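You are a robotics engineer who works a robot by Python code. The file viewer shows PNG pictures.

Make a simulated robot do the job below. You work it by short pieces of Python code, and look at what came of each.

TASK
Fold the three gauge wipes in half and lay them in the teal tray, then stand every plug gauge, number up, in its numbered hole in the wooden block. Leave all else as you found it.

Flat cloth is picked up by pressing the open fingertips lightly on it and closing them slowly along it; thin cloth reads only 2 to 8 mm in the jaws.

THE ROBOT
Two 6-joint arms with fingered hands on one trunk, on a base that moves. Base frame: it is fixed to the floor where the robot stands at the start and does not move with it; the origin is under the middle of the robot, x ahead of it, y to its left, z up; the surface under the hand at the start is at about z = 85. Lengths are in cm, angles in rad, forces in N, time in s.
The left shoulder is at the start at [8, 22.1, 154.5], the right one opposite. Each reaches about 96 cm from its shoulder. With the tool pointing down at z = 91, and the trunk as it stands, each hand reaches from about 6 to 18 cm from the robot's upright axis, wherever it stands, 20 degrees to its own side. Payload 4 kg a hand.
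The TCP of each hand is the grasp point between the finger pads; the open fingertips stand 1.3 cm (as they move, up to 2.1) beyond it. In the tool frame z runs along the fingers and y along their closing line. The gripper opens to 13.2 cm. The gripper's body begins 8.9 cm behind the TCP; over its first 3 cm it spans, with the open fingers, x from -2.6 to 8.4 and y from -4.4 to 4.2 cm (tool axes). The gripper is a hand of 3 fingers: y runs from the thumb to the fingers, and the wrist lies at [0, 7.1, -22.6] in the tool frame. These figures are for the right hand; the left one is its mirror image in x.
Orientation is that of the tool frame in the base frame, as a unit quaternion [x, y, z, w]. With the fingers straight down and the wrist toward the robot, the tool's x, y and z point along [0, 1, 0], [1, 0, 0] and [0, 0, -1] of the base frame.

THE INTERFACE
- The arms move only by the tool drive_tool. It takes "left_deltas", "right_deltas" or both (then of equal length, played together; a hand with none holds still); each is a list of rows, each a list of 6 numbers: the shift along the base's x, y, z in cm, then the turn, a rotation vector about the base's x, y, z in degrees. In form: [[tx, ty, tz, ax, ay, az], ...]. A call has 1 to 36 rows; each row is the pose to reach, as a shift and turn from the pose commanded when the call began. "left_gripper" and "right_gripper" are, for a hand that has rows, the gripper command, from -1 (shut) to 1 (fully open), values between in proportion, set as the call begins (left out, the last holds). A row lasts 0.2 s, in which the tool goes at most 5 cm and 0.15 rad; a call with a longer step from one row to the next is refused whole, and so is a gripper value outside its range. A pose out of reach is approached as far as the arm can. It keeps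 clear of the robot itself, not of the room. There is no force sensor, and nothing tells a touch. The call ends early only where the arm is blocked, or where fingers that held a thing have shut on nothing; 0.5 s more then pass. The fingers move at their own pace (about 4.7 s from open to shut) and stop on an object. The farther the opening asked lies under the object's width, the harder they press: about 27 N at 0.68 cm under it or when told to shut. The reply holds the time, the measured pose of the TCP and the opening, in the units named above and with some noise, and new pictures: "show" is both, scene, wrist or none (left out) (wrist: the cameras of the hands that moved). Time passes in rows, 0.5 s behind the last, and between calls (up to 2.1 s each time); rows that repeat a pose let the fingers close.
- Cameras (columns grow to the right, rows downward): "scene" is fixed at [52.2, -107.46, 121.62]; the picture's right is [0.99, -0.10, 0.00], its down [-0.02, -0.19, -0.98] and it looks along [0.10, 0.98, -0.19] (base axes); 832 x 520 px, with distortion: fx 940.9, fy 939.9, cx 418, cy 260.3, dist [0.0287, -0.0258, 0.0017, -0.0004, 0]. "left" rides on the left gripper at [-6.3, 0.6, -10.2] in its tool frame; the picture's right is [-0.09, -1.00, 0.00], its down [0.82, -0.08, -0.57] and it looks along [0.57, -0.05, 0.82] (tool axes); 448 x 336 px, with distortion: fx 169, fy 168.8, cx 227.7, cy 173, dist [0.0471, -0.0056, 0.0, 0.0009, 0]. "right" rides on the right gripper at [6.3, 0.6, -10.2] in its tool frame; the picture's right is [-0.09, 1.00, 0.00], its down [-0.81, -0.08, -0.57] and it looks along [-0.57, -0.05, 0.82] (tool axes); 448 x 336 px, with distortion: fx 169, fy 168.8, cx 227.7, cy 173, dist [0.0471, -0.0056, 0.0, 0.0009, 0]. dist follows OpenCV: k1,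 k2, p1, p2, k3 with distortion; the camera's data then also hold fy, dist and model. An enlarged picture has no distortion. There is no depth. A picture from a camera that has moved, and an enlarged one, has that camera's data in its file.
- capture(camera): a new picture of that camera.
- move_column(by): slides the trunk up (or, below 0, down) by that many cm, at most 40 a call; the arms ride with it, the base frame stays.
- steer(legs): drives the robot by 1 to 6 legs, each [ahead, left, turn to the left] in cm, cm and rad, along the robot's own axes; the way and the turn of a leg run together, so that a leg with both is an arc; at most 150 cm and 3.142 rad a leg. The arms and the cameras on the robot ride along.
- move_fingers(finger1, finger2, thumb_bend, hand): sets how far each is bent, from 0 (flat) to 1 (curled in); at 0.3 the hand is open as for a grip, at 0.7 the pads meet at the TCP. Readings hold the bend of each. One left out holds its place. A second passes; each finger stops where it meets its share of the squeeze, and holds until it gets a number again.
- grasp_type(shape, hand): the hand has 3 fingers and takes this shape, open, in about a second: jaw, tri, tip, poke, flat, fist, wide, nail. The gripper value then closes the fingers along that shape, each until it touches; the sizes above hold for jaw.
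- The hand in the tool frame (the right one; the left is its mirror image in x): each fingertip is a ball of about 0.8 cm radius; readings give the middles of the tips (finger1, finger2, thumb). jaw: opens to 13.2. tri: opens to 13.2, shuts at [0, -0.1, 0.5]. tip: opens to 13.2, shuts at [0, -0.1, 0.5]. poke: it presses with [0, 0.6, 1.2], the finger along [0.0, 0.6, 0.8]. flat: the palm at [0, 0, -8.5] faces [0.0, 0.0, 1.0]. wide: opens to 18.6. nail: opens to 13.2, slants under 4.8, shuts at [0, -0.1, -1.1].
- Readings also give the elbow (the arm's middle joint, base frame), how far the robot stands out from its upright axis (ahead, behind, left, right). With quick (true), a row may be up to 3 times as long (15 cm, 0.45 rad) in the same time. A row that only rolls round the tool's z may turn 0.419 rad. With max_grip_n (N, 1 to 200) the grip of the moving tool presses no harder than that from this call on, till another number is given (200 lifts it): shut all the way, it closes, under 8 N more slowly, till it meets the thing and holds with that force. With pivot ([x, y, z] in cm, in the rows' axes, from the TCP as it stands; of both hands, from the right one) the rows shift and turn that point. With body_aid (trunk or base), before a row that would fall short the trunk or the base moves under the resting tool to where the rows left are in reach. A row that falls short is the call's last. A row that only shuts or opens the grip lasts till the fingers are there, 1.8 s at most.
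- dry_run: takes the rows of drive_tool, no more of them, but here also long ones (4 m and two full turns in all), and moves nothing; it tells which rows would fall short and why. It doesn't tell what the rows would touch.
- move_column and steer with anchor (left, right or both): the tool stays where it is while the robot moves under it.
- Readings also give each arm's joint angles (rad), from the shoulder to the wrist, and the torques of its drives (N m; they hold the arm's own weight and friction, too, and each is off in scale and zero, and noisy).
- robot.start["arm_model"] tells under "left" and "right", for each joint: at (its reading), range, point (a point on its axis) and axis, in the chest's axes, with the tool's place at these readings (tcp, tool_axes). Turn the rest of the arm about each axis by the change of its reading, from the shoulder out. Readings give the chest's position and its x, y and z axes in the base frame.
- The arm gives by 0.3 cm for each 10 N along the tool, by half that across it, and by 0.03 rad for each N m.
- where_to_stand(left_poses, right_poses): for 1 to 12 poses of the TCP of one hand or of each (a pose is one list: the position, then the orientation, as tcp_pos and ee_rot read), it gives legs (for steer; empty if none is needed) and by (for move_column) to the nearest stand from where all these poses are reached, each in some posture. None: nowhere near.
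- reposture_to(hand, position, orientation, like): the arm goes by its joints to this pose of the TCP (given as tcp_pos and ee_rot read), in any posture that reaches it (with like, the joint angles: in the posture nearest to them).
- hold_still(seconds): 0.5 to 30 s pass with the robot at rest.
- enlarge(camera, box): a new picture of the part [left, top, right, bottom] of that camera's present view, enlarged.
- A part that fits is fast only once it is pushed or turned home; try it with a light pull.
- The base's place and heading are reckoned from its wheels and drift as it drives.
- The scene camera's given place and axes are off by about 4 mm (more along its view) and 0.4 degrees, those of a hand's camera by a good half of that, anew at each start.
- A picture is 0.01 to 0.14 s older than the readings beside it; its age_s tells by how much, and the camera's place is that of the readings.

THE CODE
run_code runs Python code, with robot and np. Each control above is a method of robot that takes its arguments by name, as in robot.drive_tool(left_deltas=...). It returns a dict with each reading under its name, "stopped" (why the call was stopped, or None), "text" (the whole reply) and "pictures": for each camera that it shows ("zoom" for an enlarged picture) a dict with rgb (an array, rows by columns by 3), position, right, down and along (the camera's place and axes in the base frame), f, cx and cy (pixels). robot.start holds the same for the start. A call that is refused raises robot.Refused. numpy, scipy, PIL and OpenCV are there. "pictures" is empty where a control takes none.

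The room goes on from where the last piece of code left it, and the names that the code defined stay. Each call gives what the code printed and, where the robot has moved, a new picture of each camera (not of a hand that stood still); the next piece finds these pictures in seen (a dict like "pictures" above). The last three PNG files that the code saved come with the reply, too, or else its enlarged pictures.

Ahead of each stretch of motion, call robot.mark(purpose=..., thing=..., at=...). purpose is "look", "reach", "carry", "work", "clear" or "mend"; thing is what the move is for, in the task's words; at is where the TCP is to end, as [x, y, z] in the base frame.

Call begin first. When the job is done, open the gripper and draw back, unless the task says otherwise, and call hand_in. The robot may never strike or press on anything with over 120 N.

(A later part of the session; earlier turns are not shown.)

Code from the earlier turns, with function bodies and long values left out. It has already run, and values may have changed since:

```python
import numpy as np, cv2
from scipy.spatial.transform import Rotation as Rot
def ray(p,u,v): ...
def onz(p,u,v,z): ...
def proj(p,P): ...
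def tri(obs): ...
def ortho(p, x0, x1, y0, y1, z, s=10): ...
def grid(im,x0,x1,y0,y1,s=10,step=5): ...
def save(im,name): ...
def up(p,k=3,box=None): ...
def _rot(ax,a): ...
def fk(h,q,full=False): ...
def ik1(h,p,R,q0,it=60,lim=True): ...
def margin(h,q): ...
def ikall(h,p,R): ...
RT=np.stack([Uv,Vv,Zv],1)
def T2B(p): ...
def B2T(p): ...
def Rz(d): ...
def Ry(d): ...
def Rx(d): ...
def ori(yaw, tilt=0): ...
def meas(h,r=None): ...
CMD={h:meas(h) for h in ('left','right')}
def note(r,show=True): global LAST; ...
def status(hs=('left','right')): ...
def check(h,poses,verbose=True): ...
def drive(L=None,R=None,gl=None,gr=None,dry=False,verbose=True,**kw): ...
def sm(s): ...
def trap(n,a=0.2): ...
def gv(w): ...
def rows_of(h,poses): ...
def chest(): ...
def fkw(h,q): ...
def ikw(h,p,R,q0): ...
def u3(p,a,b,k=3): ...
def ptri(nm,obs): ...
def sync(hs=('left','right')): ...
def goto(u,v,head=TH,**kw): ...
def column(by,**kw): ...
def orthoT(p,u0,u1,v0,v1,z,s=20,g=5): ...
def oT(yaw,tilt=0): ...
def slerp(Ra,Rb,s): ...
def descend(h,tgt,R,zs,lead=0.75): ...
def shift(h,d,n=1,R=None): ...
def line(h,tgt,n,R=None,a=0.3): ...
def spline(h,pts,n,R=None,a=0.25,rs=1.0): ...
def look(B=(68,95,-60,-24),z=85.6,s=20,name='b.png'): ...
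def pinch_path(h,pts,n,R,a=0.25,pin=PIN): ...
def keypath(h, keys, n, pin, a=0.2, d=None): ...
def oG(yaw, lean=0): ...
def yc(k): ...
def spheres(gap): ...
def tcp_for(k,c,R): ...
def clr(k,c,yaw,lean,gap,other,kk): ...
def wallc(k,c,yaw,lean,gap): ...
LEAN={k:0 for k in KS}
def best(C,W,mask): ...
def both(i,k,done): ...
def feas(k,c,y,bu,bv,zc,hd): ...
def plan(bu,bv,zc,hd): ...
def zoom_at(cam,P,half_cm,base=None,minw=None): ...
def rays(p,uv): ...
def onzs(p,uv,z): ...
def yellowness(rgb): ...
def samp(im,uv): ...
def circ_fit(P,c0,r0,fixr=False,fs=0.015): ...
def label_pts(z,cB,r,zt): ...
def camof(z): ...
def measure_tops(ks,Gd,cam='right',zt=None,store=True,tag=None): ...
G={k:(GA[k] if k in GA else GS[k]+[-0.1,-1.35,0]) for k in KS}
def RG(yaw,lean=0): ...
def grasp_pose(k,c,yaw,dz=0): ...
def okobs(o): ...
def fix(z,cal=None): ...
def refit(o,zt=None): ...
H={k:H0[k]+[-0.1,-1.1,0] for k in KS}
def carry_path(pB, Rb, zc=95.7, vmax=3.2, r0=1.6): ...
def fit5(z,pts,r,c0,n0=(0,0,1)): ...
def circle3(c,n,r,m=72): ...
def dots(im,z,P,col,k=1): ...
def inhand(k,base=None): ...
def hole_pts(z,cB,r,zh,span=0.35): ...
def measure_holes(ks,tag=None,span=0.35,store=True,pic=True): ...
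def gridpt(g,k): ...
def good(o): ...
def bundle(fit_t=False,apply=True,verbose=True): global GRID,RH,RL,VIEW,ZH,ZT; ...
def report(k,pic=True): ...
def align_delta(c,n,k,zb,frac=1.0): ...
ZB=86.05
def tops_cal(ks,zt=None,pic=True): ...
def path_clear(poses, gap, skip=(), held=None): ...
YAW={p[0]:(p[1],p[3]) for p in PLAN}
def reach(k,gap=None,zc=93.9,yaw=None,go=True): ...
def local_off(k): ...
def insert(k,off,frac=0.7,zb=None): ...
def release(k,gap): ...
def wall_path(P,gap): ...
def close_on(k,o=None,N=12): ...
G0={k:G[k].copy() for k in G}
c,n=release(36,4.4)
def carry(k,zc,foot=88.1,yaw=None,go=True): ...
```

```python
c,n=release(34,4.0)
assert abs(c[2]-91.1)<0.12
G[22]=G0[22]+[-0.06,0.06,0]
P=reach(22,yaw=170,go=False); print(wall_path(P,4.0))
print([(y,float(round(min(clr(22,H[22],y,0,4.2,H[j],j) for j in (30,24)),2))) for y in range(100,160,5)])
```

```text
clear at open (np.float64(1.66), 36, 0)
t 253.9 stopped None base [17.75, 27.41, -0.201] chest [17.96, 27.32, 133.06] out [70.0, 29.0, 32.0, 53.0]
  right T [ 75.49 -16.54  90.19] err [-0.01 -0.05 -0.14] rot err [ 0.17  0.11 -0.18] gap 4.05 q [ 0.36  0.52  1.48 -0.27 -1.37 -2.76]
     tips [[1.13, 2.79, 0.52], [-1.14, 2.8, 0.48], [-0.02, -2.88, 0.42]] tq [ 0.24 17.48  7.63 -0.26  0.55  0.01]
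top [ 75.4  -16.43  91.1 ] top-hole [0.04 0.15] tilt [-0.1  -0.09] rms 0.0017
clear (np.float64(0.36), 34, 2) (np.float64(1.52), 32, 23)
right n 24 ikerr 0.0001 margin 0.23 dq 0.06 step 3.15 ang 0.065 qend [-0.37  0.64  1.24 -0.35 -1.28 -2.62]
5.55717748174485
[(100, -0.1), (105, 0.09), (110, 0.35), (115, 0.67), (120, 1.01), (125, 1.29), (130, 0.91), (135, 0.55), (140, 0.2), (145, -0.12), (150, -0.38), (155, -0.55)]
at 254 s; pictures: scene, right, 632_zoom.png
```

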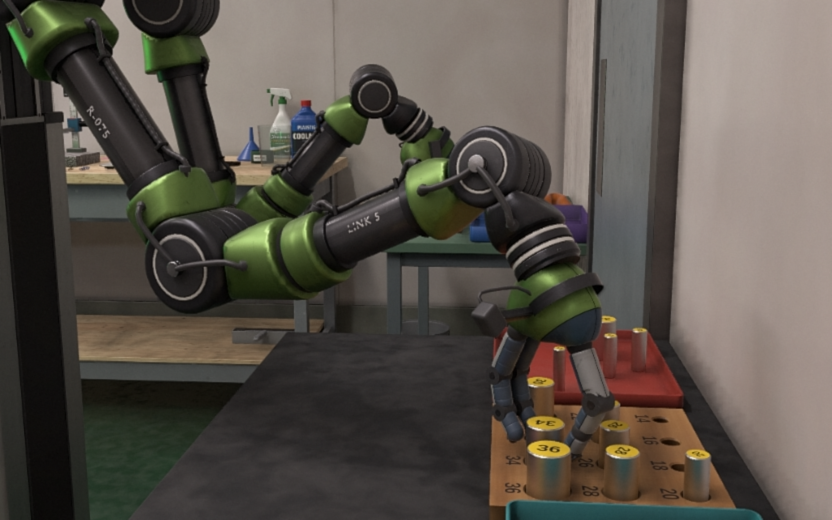

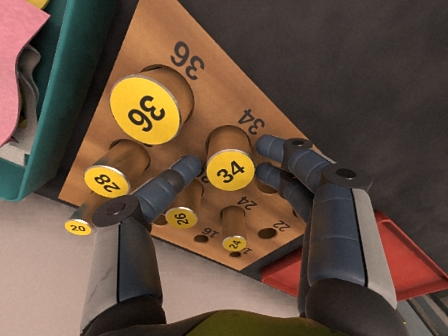

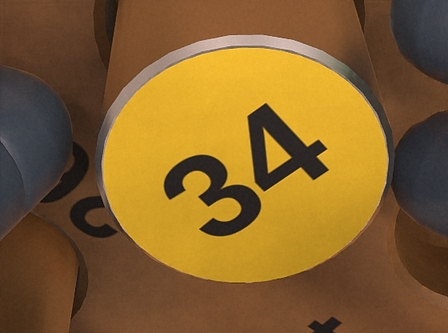

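```python
o=reach(22,yaw=170); o2=tops_cal([32,16,18,14],pic=False)
```

```text
clear (np.float64(0.36), 34, 2) (np.float64(1.52), 32, 23)
right n 24 ikerr 0.0001 margin 0.23 dq 0.06 step 3.15 ang 0.065 qend [-0.37  0.64  1.24 -0.35 -1.28 -2.62]
t 259.8 stopped None base [17.75, 27.41, -0.201] chest [18.01, 27.45, 133.06] out [77.0, 29.0, 32.0, 31.0]
  right T [82.12 27.37 89.7 ] err [-0.02 -0.06 -0.12] rot err [ 0.   -0.16 -0.09] gap 4.07 q [-0.37  0.62  1.28 -0.35 -1.29 -2.62]
     tips [[1.13, 2.79, 0.52], [-1.14, 2.8, 0.48], [-0.02, -2.88, 0.42]] tq [ 0.11 19.81  7.71 -0.36  0.4  -0.06]
22 T [81.89 27.49] d [-0.08  0.04] r-r0 0.003 n 90 rms 0.001
top in tool [-0.09  0.24  0.41] want [0, np.float64(0.16), 0.45]
32 T [85.14 22.93] d [-0.13  0.08] r-r0 0.002 n 90 rms 0.001
at 260 s; pictures: scene, right, tops.png
```

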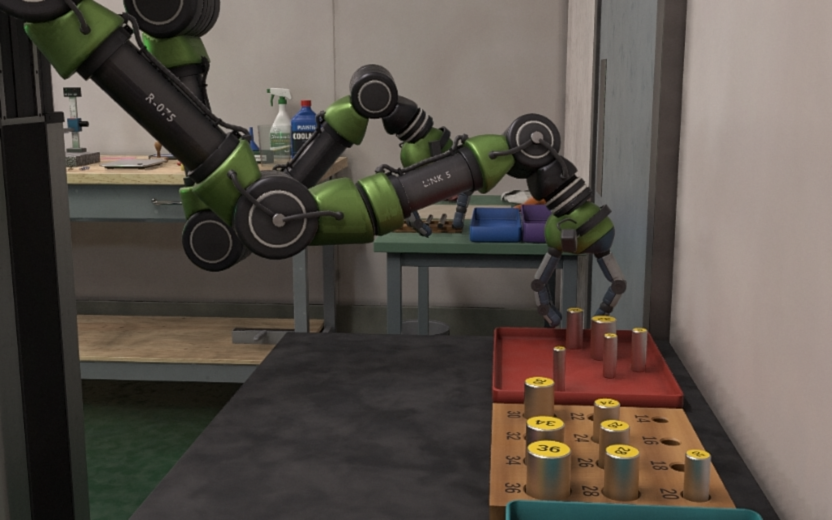

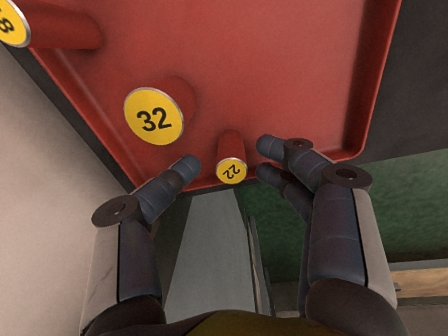

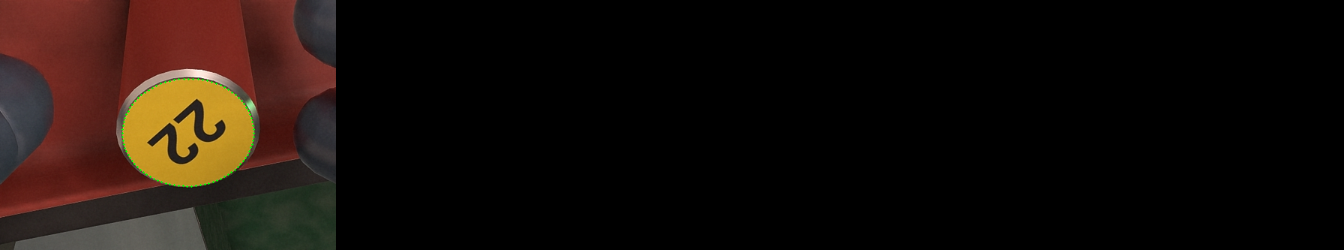

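```python
close_on(22,o,N=12); cn=carry(22,95.6,yaw=124); off=local_off(22)
```

```text
t 261.7 stopped None base [17.75, 27.41, -0.201] chest [18.02, 27.45, 133.05] out [76.0, 29.0, 32.0, 31.0]
  right T [82.14 27.36 89.69] err [ 0.01 -0.06 -0.13] rot err [ 0.   -0.16 -0.09] gap 1.52 q [-0.37  0.63  1.27 -0.35 -1.29 -2.62]
     tips [[1.12, 1.55, 0.46], [-1.17, 1.4, 0.48], [-0.02, -1.55, 0.29]] tq [ 0.03 19.91  7.94 -0.34  0.52 -0.06]
top [81.89 27.47 90.53] tilt [-0.45  0.06] rms 0.0010 90 in tool [-0.07  0.26 -0.84]
clear (np.float64(1.68), 32, 0) zmax 96.55999999999999
right n 21 ikerr 0.0001 margin 0.30 dq 0.06 step 3.08 ang 0.113 qend [ 0.12  0.65  1.31 -0.49 -1.48 -2.38]
t 266.8 stopped None base [17.75, 27.41, -0.201] chest [18.02, 27.33, 133.05] out [74.0, 29.0, 32.0, 40.0]
  right T [81.63 -5.33 92.22] err [-0.02 -0.14 -0.14] rot err [-0.22  0.14  0.17] gap 1.47 q [ 0.12  0.64  1.34 -0.49 -1.49 -2.38]
     tips [[1.2, 1.48, 0.57], [-1.17, 1.4, 0.48], [-0.02, -1.55, 0.29]] tq [-0.09 20.76  8.87 -0.53  0.35  0.08]
gauge 22 top [81.5  -5.1  93.07] tilt [-1.12 -0.66] rms 0.0013 in tool [-0.02  0.28 -0.84] foot [81.6  -5.04 88.07] foot-hole [0.05 0.07]
off [0.04 0.05] {14: [0.05, 0.06], 16: [0.05, 0.05], 18: [0.04, 0.04], 32: [0.02, 0.04]}
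at 267 s; pictures: scene, right, rep.png
```

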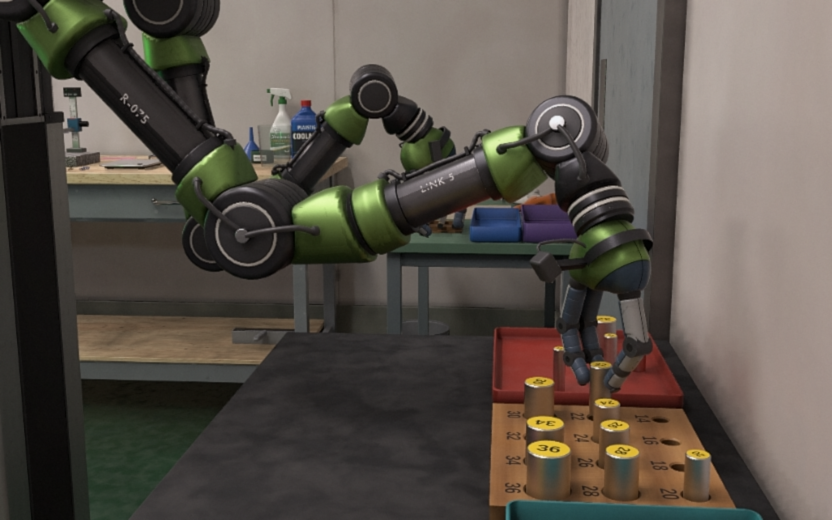

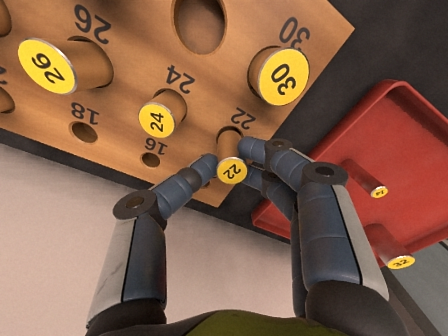

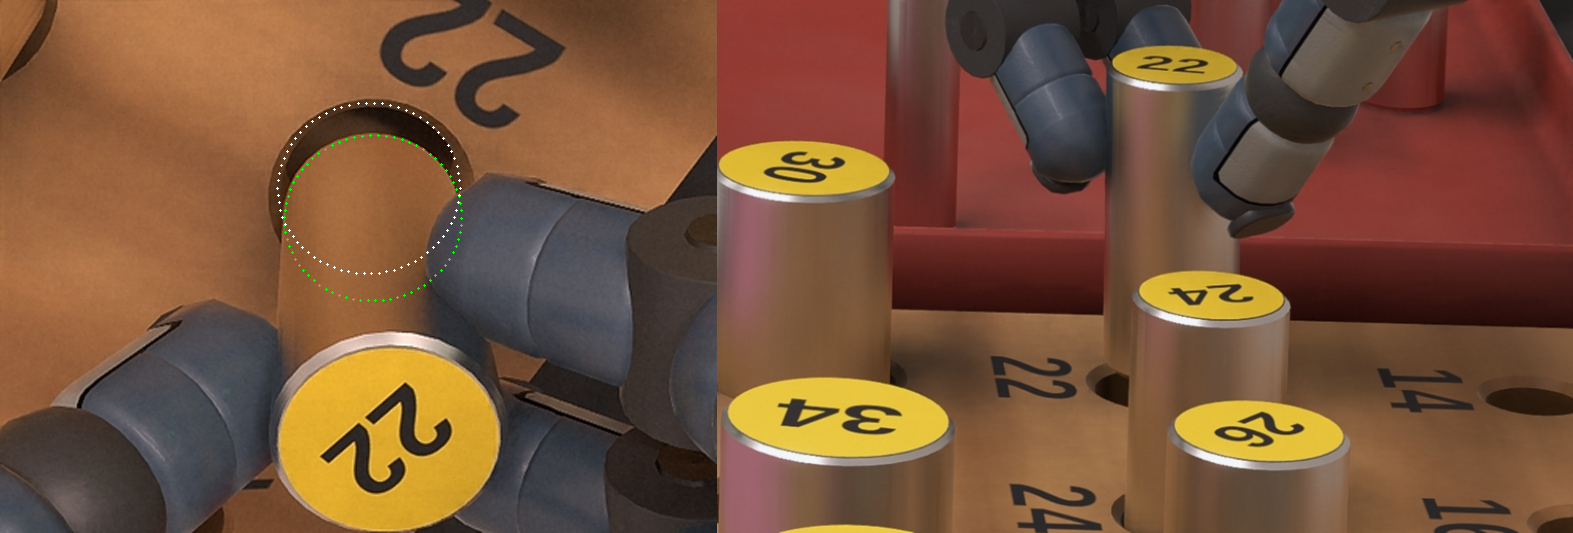

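```python
cn=insert(22,[0.03,-0.01]); print(path_clear([CMD['right']],4.2,skip=(22,)))
```

```text
right n 6 ikerr 0.0001 margin 0.53 dq 0.04 step 0.55 ang 0.008 qend [ 0.12  0.64  1.26 -0.5  -1.44 -2.35]
t 268.6 stopped None base [17.75, 27.41, -0.201] chest [18.01, 27.34, 133.05] out [74.0, 29.0, 32.0, 40.0]
  right T [81.76 -5.34 90.27] err [ 0.07 -0.1  -0.07] rot err [ 0.29 -0.13  0.17] gap 1.45 q [ 0.12  0.63  1.29 -0.49 -1.45 -2.36]
     tips [[1.2, 1.48, 0.57], [-1.17, 1.4, 0.48], [-0.02, -1.55, 0.29]] tq [ 0.02 20.46  8.47 -0.45  0.34  0.04]
gauge 22 top [81.66 -5.08 91.11] tilt [-0.11 -0.35] rms 0.0017 in tool [-0.05  0.28 -0.83] foot [81.67 -5.05 86.11] foot-hole [0.12 0.05]
(np.float64(1.33), 24, 0)
at 269 s; pictures: scene, right, rep.png
```

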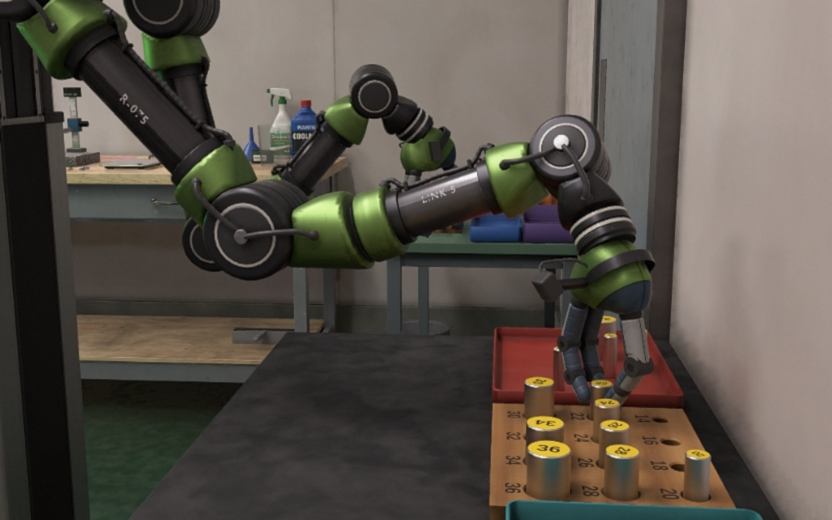

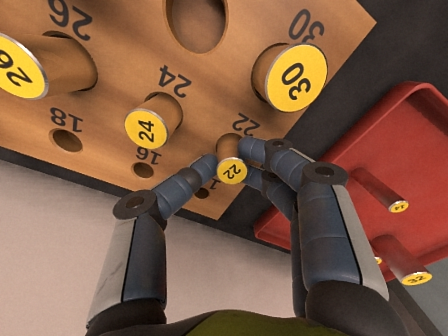

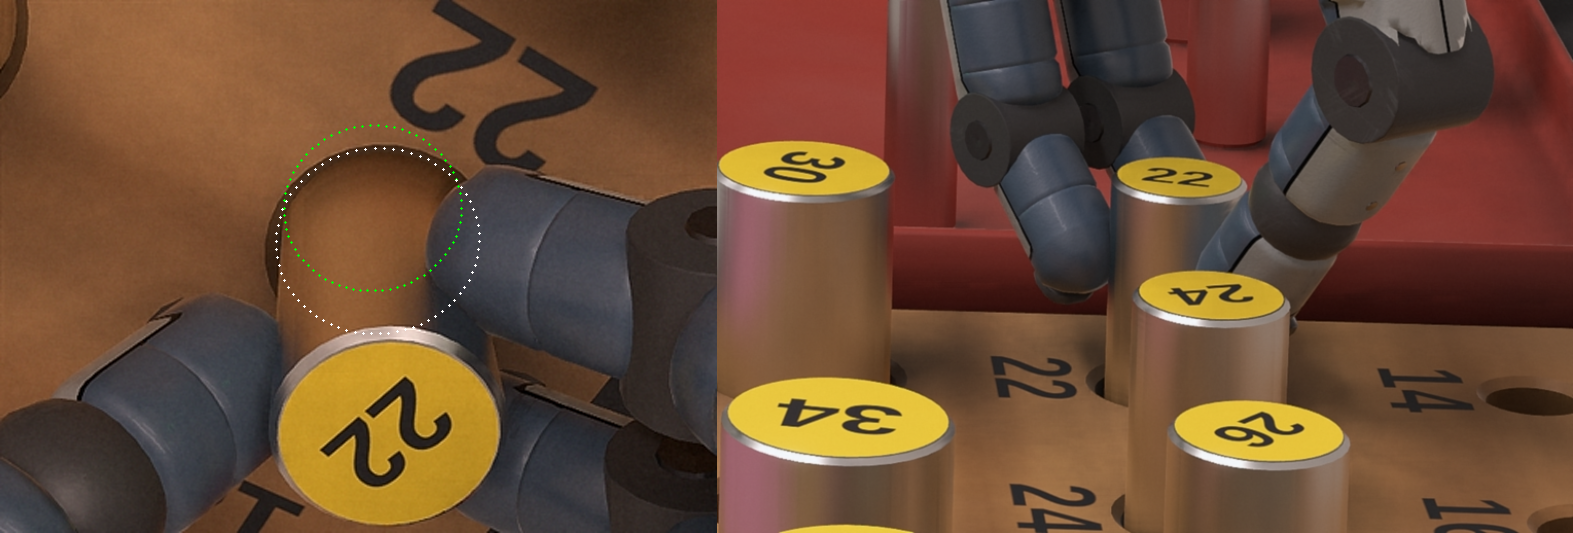

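```python
c,n=release(22,4.1)
assert abs(c[2]-91.1)<0.12
G[32]=G0[32]+[-0.05,0.06,0]
P=reach(32,yaw=158,go=False); w=wall_path(P,4.2); print('wall',w); assert w>2
o=reach(32,yaw=158); o2=tops_cal([16,18,14],pic=False)
```

```text
clear at open (np.float64(1.33), 24, 0)
t 269.9 stopped None base [17.75, 27.41, -0.201] chest [18.0, 27.35, 133.05] out [75.0, 29.0, 32.0, 41.0]
  right T [81.75 -5.27 90.27] err [ 0.06 -0.03 -0.07] rot err [ 0.29 -0.13  0.17] gap 4.07 q [ 0.12  0.63  1.29 -0.5  -1.45 -2.36]
     tips [[1.22, 2.78, 0.45], [-1.13, 2.85, 0.55], [0.02, -2.84, 0.4]] tq [-0.05 19.66  7.6  -0.45  0.31  0.19]
top [81.69 -5.06 91.08] top-hole [0.14 0.05] tilt [-0.21 -0.01] rms 0.0012
clear (np.float64(0.5), 32, 15) (np.float64(1.35), 24, 0)
right n 18 ikerr 0.0000 margin 0.45 dq 0.05 step 3.08 ang 0.096 qend [-0.3   0.72  1.11 -0.43 -1.27 -2.46]
wall 2.6148044107877753
clear (np.float64(0.5), 32, 15) (np.float64(1.35), 24, 0)
right n 18 ikerr 0.0000 margin 0.45 dq 0.05 step 3.08 ang 0.096 qend [-0.3   0.72  1.11 -0.43 -1.27 -2.46]
t 273.8 stopped None base [17.75, 27.41, -0.201] chest [18.03, 27.44, 133.06] out [80.0, 29.0, 32.0, 31.0]
  right T [85.36 22.89 89.71] err [ 0.04  0.02 -0.11] rot err [-0.07  0.09 -0.28] gap 4.16 q [-0.3   0.71  1.13 -0.43 -1.29 -2.46]
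     tips [[1.22, 2.78, 0.45], [-1.24, 2.97, 0.54], [0.0, -3.06, 0.39]] tq [-0.38 19.77  8.4  -0.48  0.51  0.07]
32 T [85.16 22.93] d [-0.05  0.02] r-r0 -0.003 n 90 rms 0.001
top in tool [0.04 0.19 0.42] want [0, np.float64(0.11), 0.45]
16 T [85.04 15.12] d [-0.1  0.1] r-r0 -0.001 n 90 rms 0.001
18 T [88.9  17.85] d [-0.11  0.09] r-r0 -0.001 n 90 rms 0.001
at 274 s; pictures: scene, right, tops.png
```

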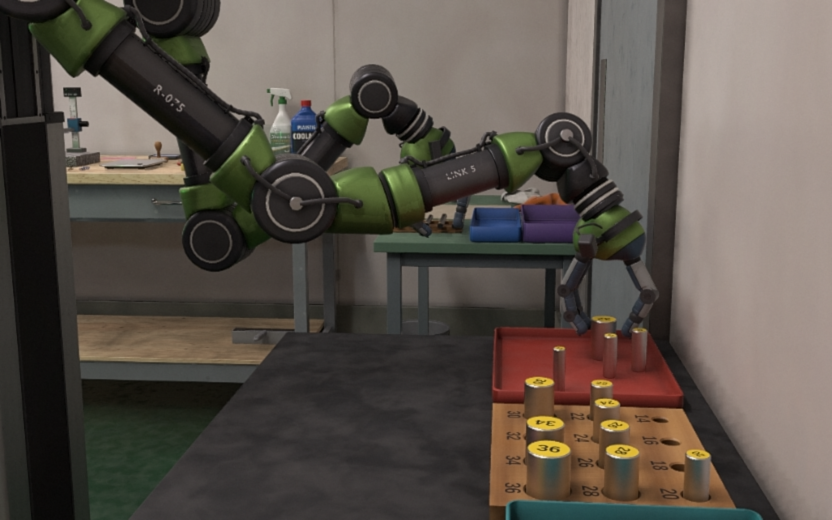

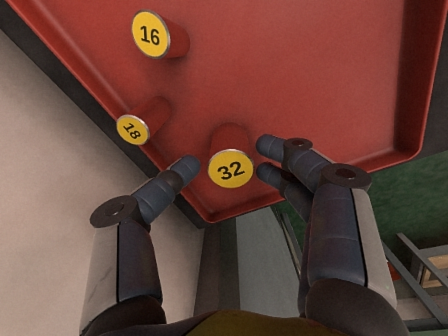

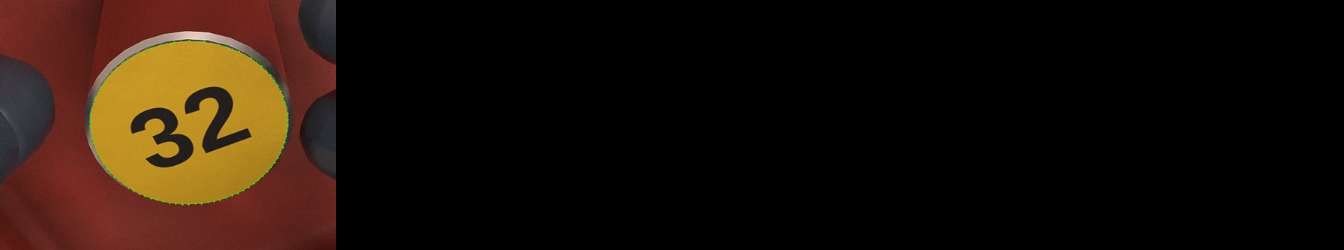

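```python
close_on(32,None,N=16)
for y in range(130,160,5): print(y,[float(round(clr(32,H[32],y,0,3.8,H[j],j),2)) for j in (30,24,34,26)])
P=carry(32,96.4,yaw=145,go=False)
```

```text
t 275.8 stopped None base [17.75, 27.41, -0.201] chest [18.03, 27.44, 133.06] out [80.0, 29.0, 32.0, 31.0]
  right T [85.36 22.9  89.69] err [ 0.04  0.03 -0.13] rot err [-0.06  0.25 -0.28] gap 2.42 q [-0.3   0.71  1.13 -0.43 -1.29 -2.46]
     tips [[1.24, 2.01, 0.52], [-1.23, 1.79, 0.5], [-0.03, -2.07, 0.42]] tq [-0.86 21.    8.19 -0.29  0.61  0.01]
top [85.21 22.89 90.52] tilt [-0.22 -0.03] rms 0.0012 90 in tool [ 0.06  0.14 -0.83]
130 [0.21, 2.45, 1.27, 1.92]
135 [0.55, 2.09, 1.61, 1.89]
140 [0.91, 1.74, 1.95, 1.92]
145 [1.27, 1.4, 2.25, 2.03]
150 [1.54, 1.07, 2.51, 2.2]
155 [1.76, 0.76, 2.76, 2.42]
clear (np.float64(0.89), 30, 15) zmax 97.36
right n 23 ikerr 0.0001 margin 0.13 dq 0.08 step 3.10 ang 0.030 qend [ 0.28  0.49  1.59 -0.2  -1.43 -2.86]
at 276 s; pictures: scene, right, 676_zoom.png, 678_zoom.png
```

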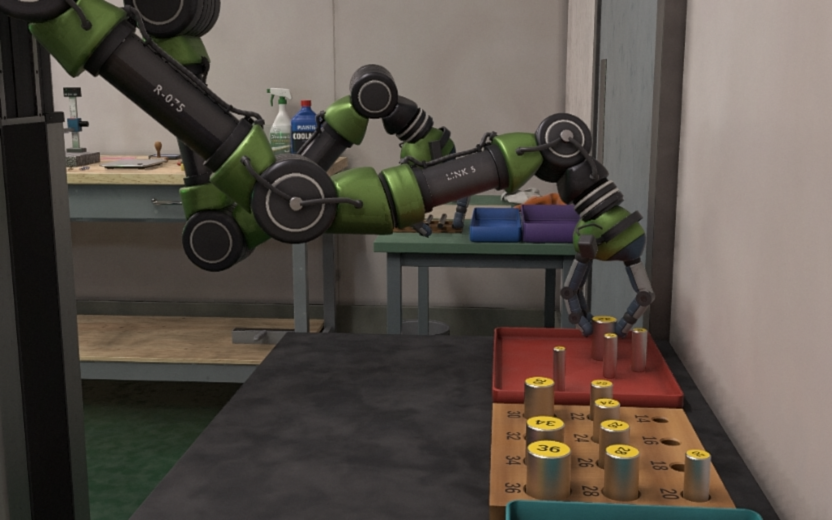

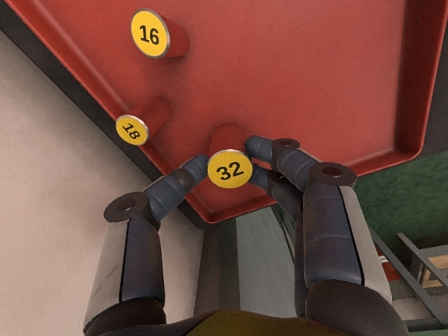

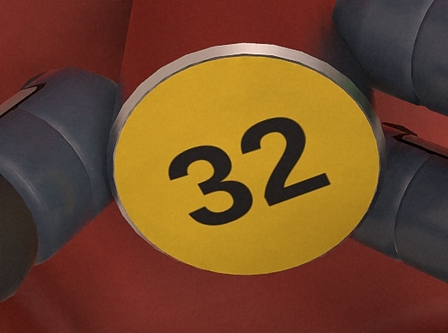

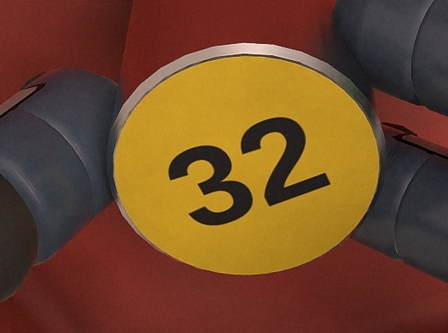

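```python
cn=carry(32,96.4,yaw=144); off=local_off(32)
```

```text
clear (np.float64(0.89), 30, 15) zmax 97.36
right n 23 ikerr 0.0001 margin 0.14 dq 0.08 step 3.10 ang 0.033 qend [ 0.27  0.49  1.59 -0.21 -1.43 -2.84]
t 280.9 stopped None base [17.75, 27.41, -0.201] chest [18.0, 27.3, 133.05] out [70.0, 29.0, 32.0, 48.0]
  right T [ 75.6  -10.73  92.25] err [-0.01 -0.07 -0.12] rot err [ 0.21  0.16 -0.19] gap 2.39 q [ 0.28  0.48  1.61 -0.21 -1.44 -2.84]
     tips [[1.24, 2.01, 0.52], [-1.23, 1.79, 0.5], [-0.03, -1.96, 0.33]] tq [-0.37 17.98  9.53 -0.29  0.62  0.08]
gauge 32 top [ 75.44 -10.73  93.06] tilt [-1.   -1.65] rms 0.0025 in tool [ 0.1   0.15 -0.8 ] foot [ 75.53 -10.59  88.06] foot-hole [0.06 0.2 ]
off [-0.04  0.05] {14: [-0.04, 0.04], 18: [-0.04, 0.05]}
at 281 s; pictures: scene, right, rep.png
```

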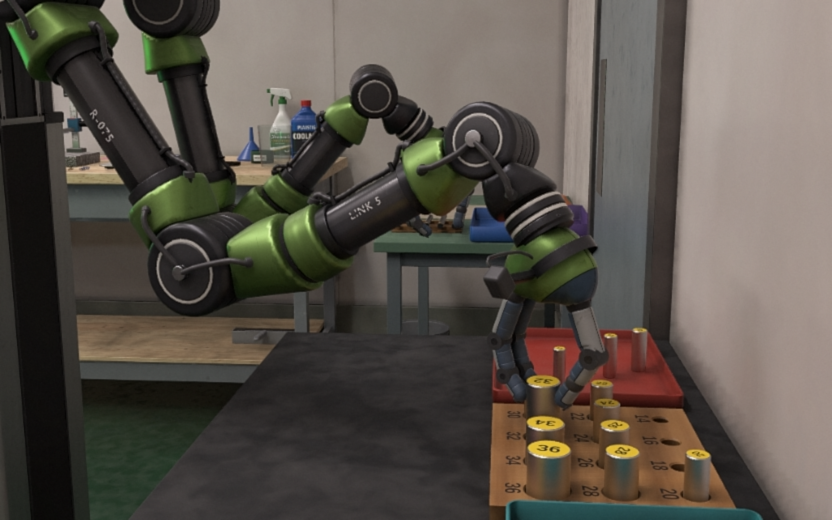

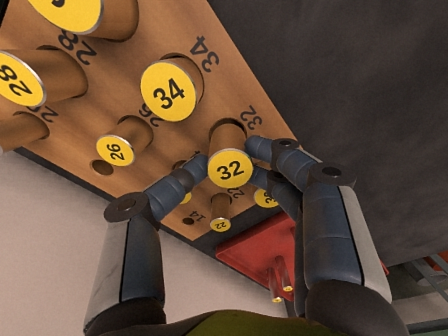

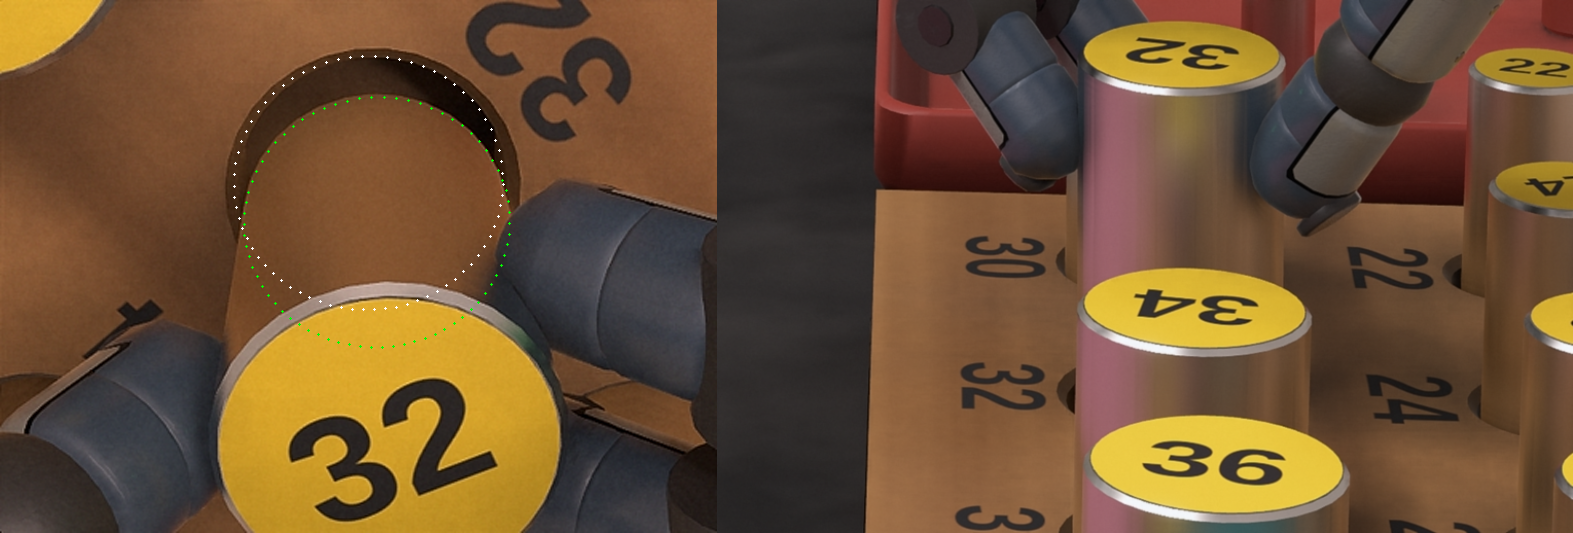

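```python
cn=insert(32,[-0.04,0.04]); print(path_clear([CMD['right']],3.7,skip=(32,)))
```

```text
right n 6 ikerr 0.0001 margin 0.16 dq 0.02 step 0.54 ang 0.012 qend [ 0.26  0.47  1.55 -0.24 -1.39 -2.83]
t 282.4 stopped None base [17.75, 27.41, -0.201] chest [17.99, 27.3, 133.06] out [70.0, 29.0, 32.0, 48.0]
  right T [ 75.6  -10.79  90.3 ] err [ 0.04 -0.06 -0.06] rot err [ 0.14 -0.11 -0.22] gap 2.39 q [ 0.27  0.46  1.57 -0.24 -1.4  -2.83]
     tips [[1.24, 2.01, 0.52], [-1.23, 1.79, 0.5], [-0.03, -1.96, 0.33]] tq [-0.25 18.71  8.79 -0.35  0.7   0.1 ]
gauge 32 top [ 75.46 -10.78  91.09] tilt [-0.58 -0.58] rms 0.0016 in tool [ 0.09  0.14 -0.79] foot [ 75.51 -10.73  86.1 ] foot-hole [0.05 0.06]
(np.float64(1.09), 30, 0)
at 282 s; pictures: scene, right, rep.png
```

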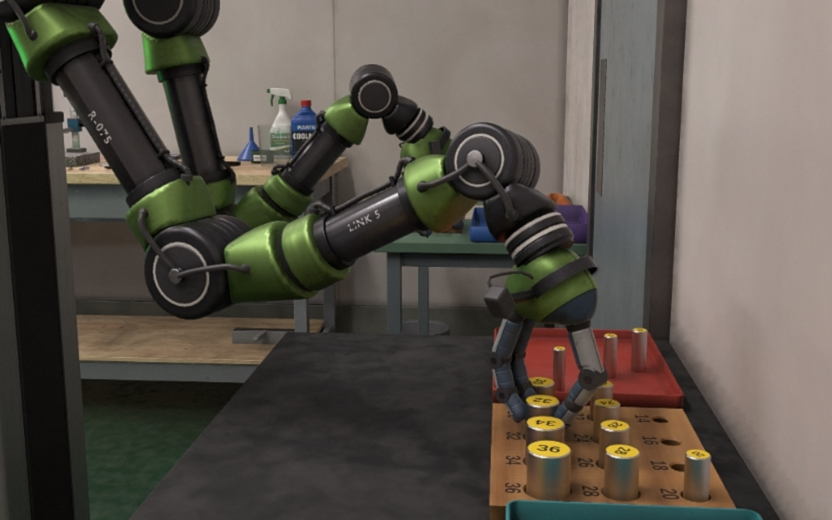

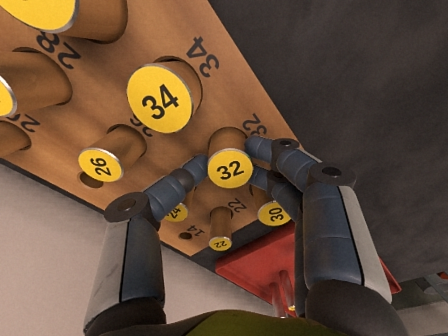

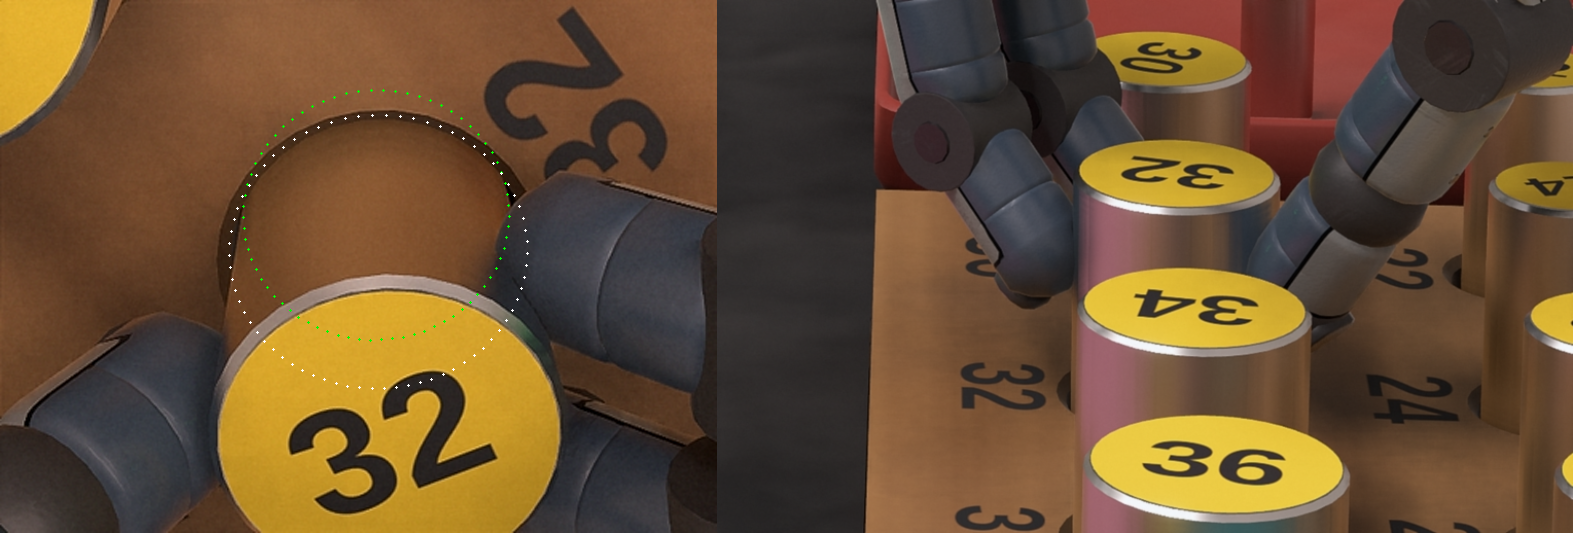

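```python
c,n=release(32,3.8)
assert abs(c[2]-91.1)<0.12
G[18]=G0[18]+[0.0,0.02,0]
P=reach(18,yaw=118,go=False); w=wall_path(P,3.9); print('wall',w); assert w>1.8
o=reach(18,yaw=118); o2=tops_cal([16,14],pic=False)
```

```text
clear at open (np.float64(1.1), 30, 0)
t 283.5 stopped None base [17.75, 27.41, -0.201] chest [17.96, 27.33, 133.06] out [70.0, 29.0, 32.0, 48.0]
  right T [ 75.61 -10.85  90.3 ] err [ 0.05 -0.12 -0.06] rot err [ 0.14 -0.11 -0.22] gap 3.82 q [ 0.27  0.46  1.57 -0.23 -1.39 -2.83]
     tips [[1.18, 2.68, 0.65], [-1.21, 2.69, 0.49], [-0.01, -2.81, 0.44]] tq [ 0.05 16.    7.62 -0.23  0.27  0.08]
top [ 75.52 -10.77  91.09] top-hole [0.06 0.02] tilt [-0.11 -0.12] rms 0.0015
clear (np.float64(0.35), 32, 0) (np.float64(1.11), 30, 1)
right n 19 ikerr 0.0001 margin 0.15 dq 0.12 step 3.12 ang 0.071 qend [-0.24  0.86  0.84 -0.65 -1.41 -1.78]
wall 2.0922032916095135
clear (np.float64(0.35), 32, 0) (np.float64(1.11), 30, 1)
right n 19 ikerr 0.0001 margin 0.15 dq 0.12 step 3.12 ang 0.071 qend [-0.24  0.86  0.84 -0.65 -1.41 -1.78]
t 287.7 stopped None base [17.75, 27.41, -0.201] chest [18.05, 27.42, 133.06] out [81.0, 29.0, 32.0, 31.0]
  right T [89.12 17.61 89.72] err [ 0.06  0.03 -0.09] rot err [-0.2  -0.15  0.  ] gap 3.84 q [-0.24  0.84  0.89 -0.65 -1.43 -1.79]
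     tips [[1.18, 2.68, 0.65], [-1.21, 2.69, 0.49], [-0.01, -2.81, 0.44]] tq [-0.64 22.88  7.56 -0.55  0.33  0.1 ]
18 T [89.03 17.8 ] d [0.02 0.02] r-r0 0.003 n 90 rms 0.001
top in tool [0.04 0.21 0.43] want [0, np.float64(0.2), 0.45]
16 T [85.14 15.06] d [0.01 0.03] r-r0 0.003 n 90 rms 0.001
at 288 s; pictures: scene, right, tops.png
```

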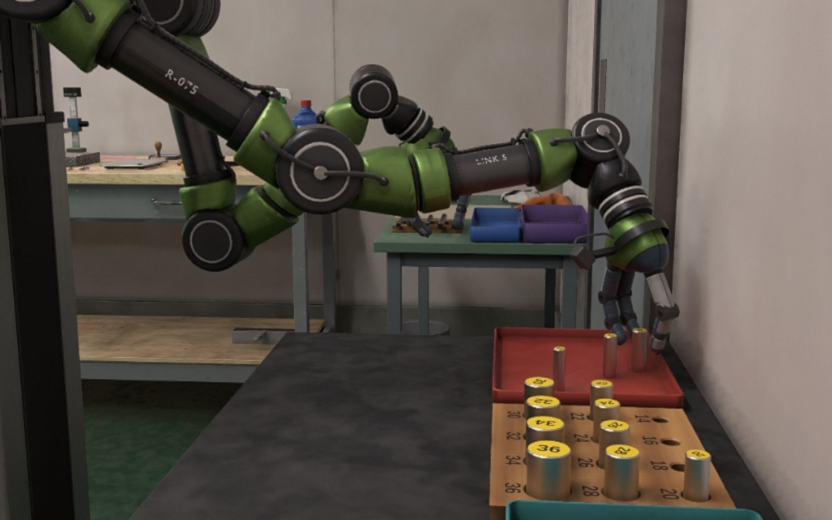

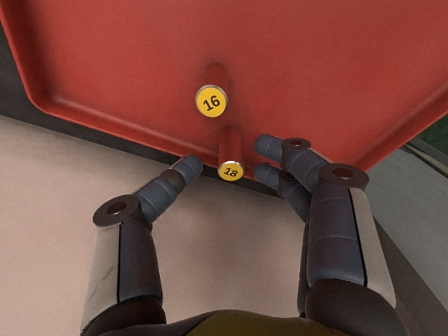

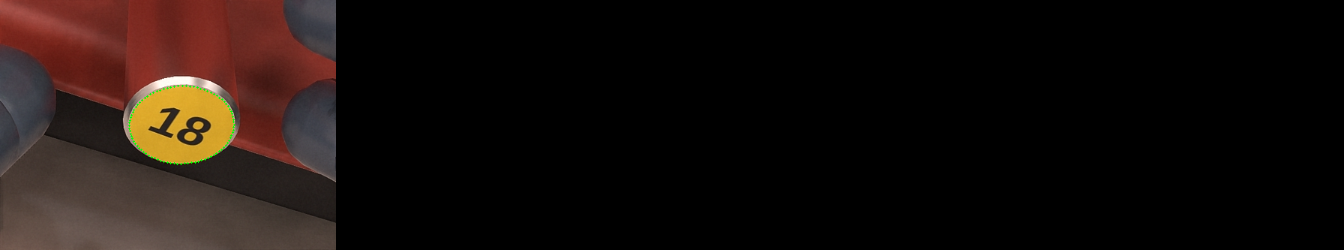

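```python
close_on(18,None,N=12)
for y in range(115,140,5): print(y,[float(round(clr(18,H[18],y,7,2.8,H[j],j),2)) for j in (20,26,24)])
P=carry(18,93.6,yaw=125,go=False); print(wall_path(P,1))
```

```text
t 290.1 stopped None base [17.75, 27.41, -0.201] chest [18.05, 27.42, 133.05] out [81.0, 29.0, 32.0, 31.0]
  right T [89.12 17.61 89.71] err [ 0.06  0.03 -0.1 ] rot err [-0.2  -0.15  0.  ] gap 1.06 q [-0.24  0.84  0.89 -0.65 -1.43 -1.79]
     tips [[1.2, 1.3, 0.52], [-1.18, 0.72, 0.5], [-0.03, -1.48, 0.32]] tq [ 0.18 22.61  8.91 -0.57  0.23 -0.01]
top [88.99 17.65 90.57] tilt [-1.92  0.47] rms 0.0013 90 in tool [-0.01  0.09 -0.86]
115 [0.91, 1.86, 2.39]
120 [1.17, 1.54, 2.43]
125 [1.46, 1.22, 2.53]
130 [1.76, 0.92, 2.66]
135 [2.07, 0.65, 2.78]
clear (np.float64(2.28), 16, 2) zmax 94.55999999999999
right n 18 ikerr 0.0000 margin 0.50 dq 0.06 step 3.18 ang 0.017 qend [ 0.31  0.86  0.91 -0.33 -1.17 -2.43]
2.771261834291897
at 290 s; pictures: scene, right, 711_zoom.png, 713_zoom.png
```

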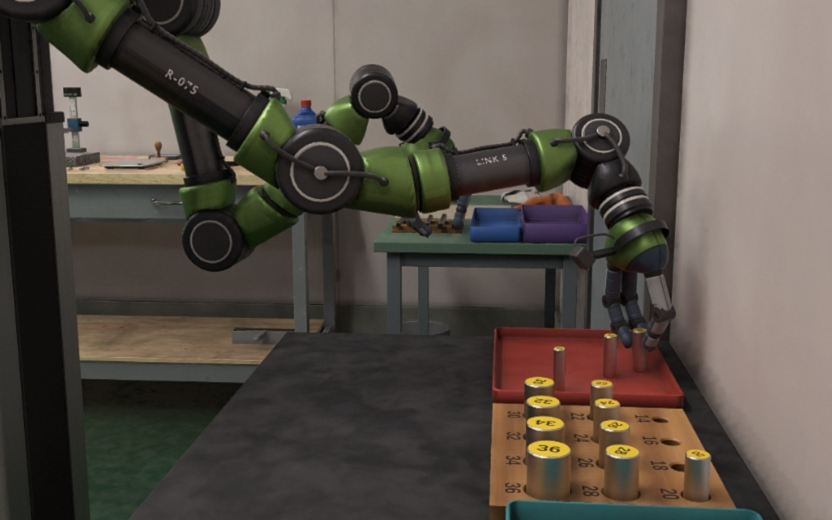

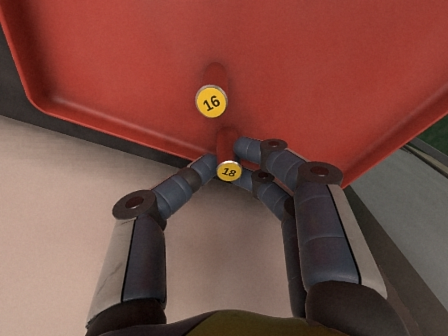

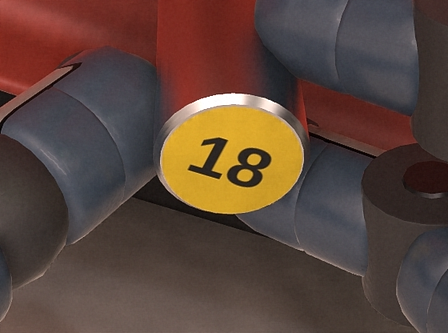

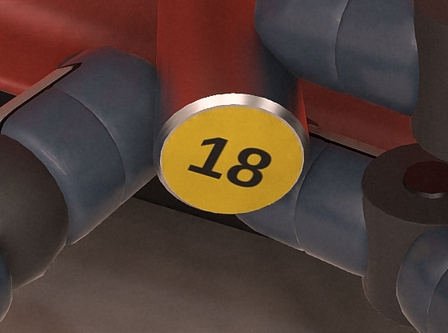

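```python
cn=carry(18,93.6,yaw=123); off=local_off(18)
```

```text
clear (np.float64(2.28), 16, 2) zmax 94.55999999999999
right n 18 ikerr 0.0000 margin 0.50 dq 0.06 step 3.18 ang 0.012 qend [ 0.31  0.86  0.91 -0.35 -1.18 -2.39]
t 294.2 stopped None base [17.75, 27.41, -0.201] chest [18.02, 27.28, 133.06] out [80.0, 29.0, 32.0, 52.0]
  right T [ 87.55 -16.77  92.25] err [ 0.08 -0.13 -0.09] rot err [-0.02 -0.26 -0.03] gap 0.97 q [ 0.31  0.84  0.95 -0.35 -1.19 -2.4 ]
     tips [[1.21, 1.23, 0.51], [-1.2, 0.44, 0.52], [-0.04, -1.39, 0.27]] tq [ 0.32 22.64  8.03 -0.43  0.55  0.2 ]
gauge 18 top [ 87.39 -16.71  93.12] tilt [-2.03  0.37] rms 0.0013 in tool [-0.    0.15 -0.88] foot [ 87.56 -16.75  88.12] foot-hole [0.23 0.04]
at 294 s; pictures: scene, right, rep.png
```

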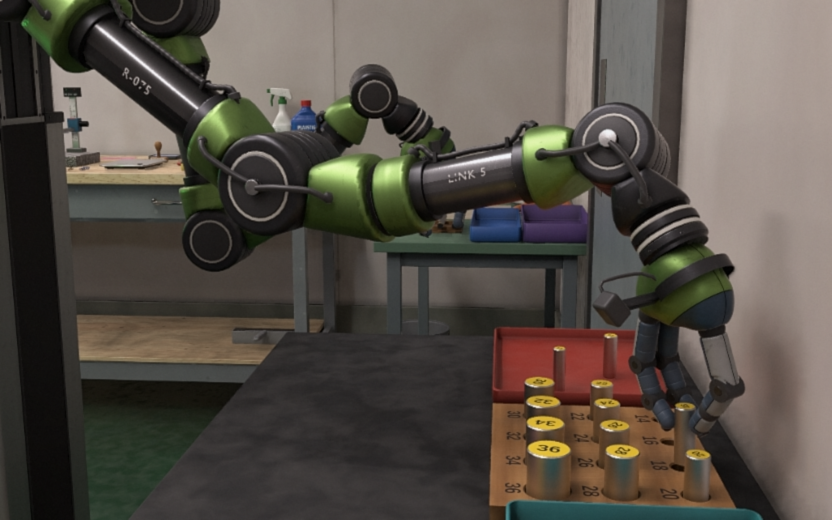

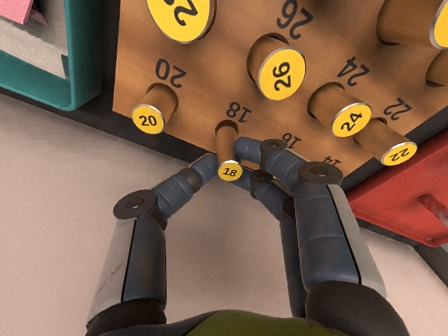

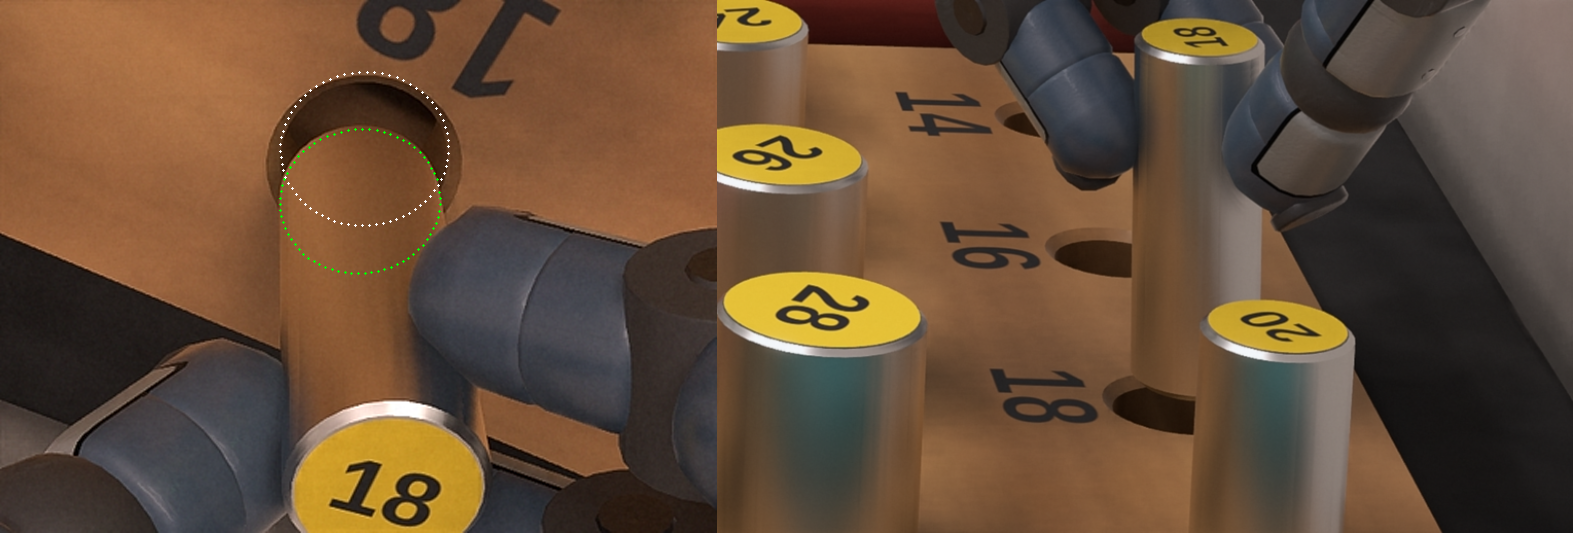

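```python
cn=insert(18,[0.08,0.03]); print(path_clear([CMD['right']],2.8,skip=(18,)))
```

```text
right n 6 ikerr 0.0000 margin 0.62 dq 0.06 step 0.56 ang 0.013 qend [ 0.31  0.88  0.82 -0.36 -1.14 -2.37]
t 295.9 stopped None base [17.75, 27.41, -0.201] chest [18.01, 27.3, 133.06] out [80.0, 29.0, 32.0, 52.0]
  right T [ 87.46 -16.76  90.25] err [ 0.02 -0.08 -0.01] rot err [ 0.11 -0.17 -0.06] gap 0.97 q [ 0.31  0.86  0.87 -0.35 -1.16 -2.38]
     tips [[1.21, 1.23, 0.51], [-1.2, 0.44, 0.52], [-0.04, -1.39, 0.27]] tq [ 0.03 21.96  7.22 -0.32  0.36  0.07]
gauge 18 top [ 87.32 -16.7   91.13] tilt [-0.21 -0.08] rms 0.0010 in tool [-0.01  0.15 -0.88] foot [ 87.34 -16.69  86.13] foot-hole [0.01 0.09]
(np.float64(1.55), 20, 0)
at 296 s; pictures: scene, right, rep.png
```

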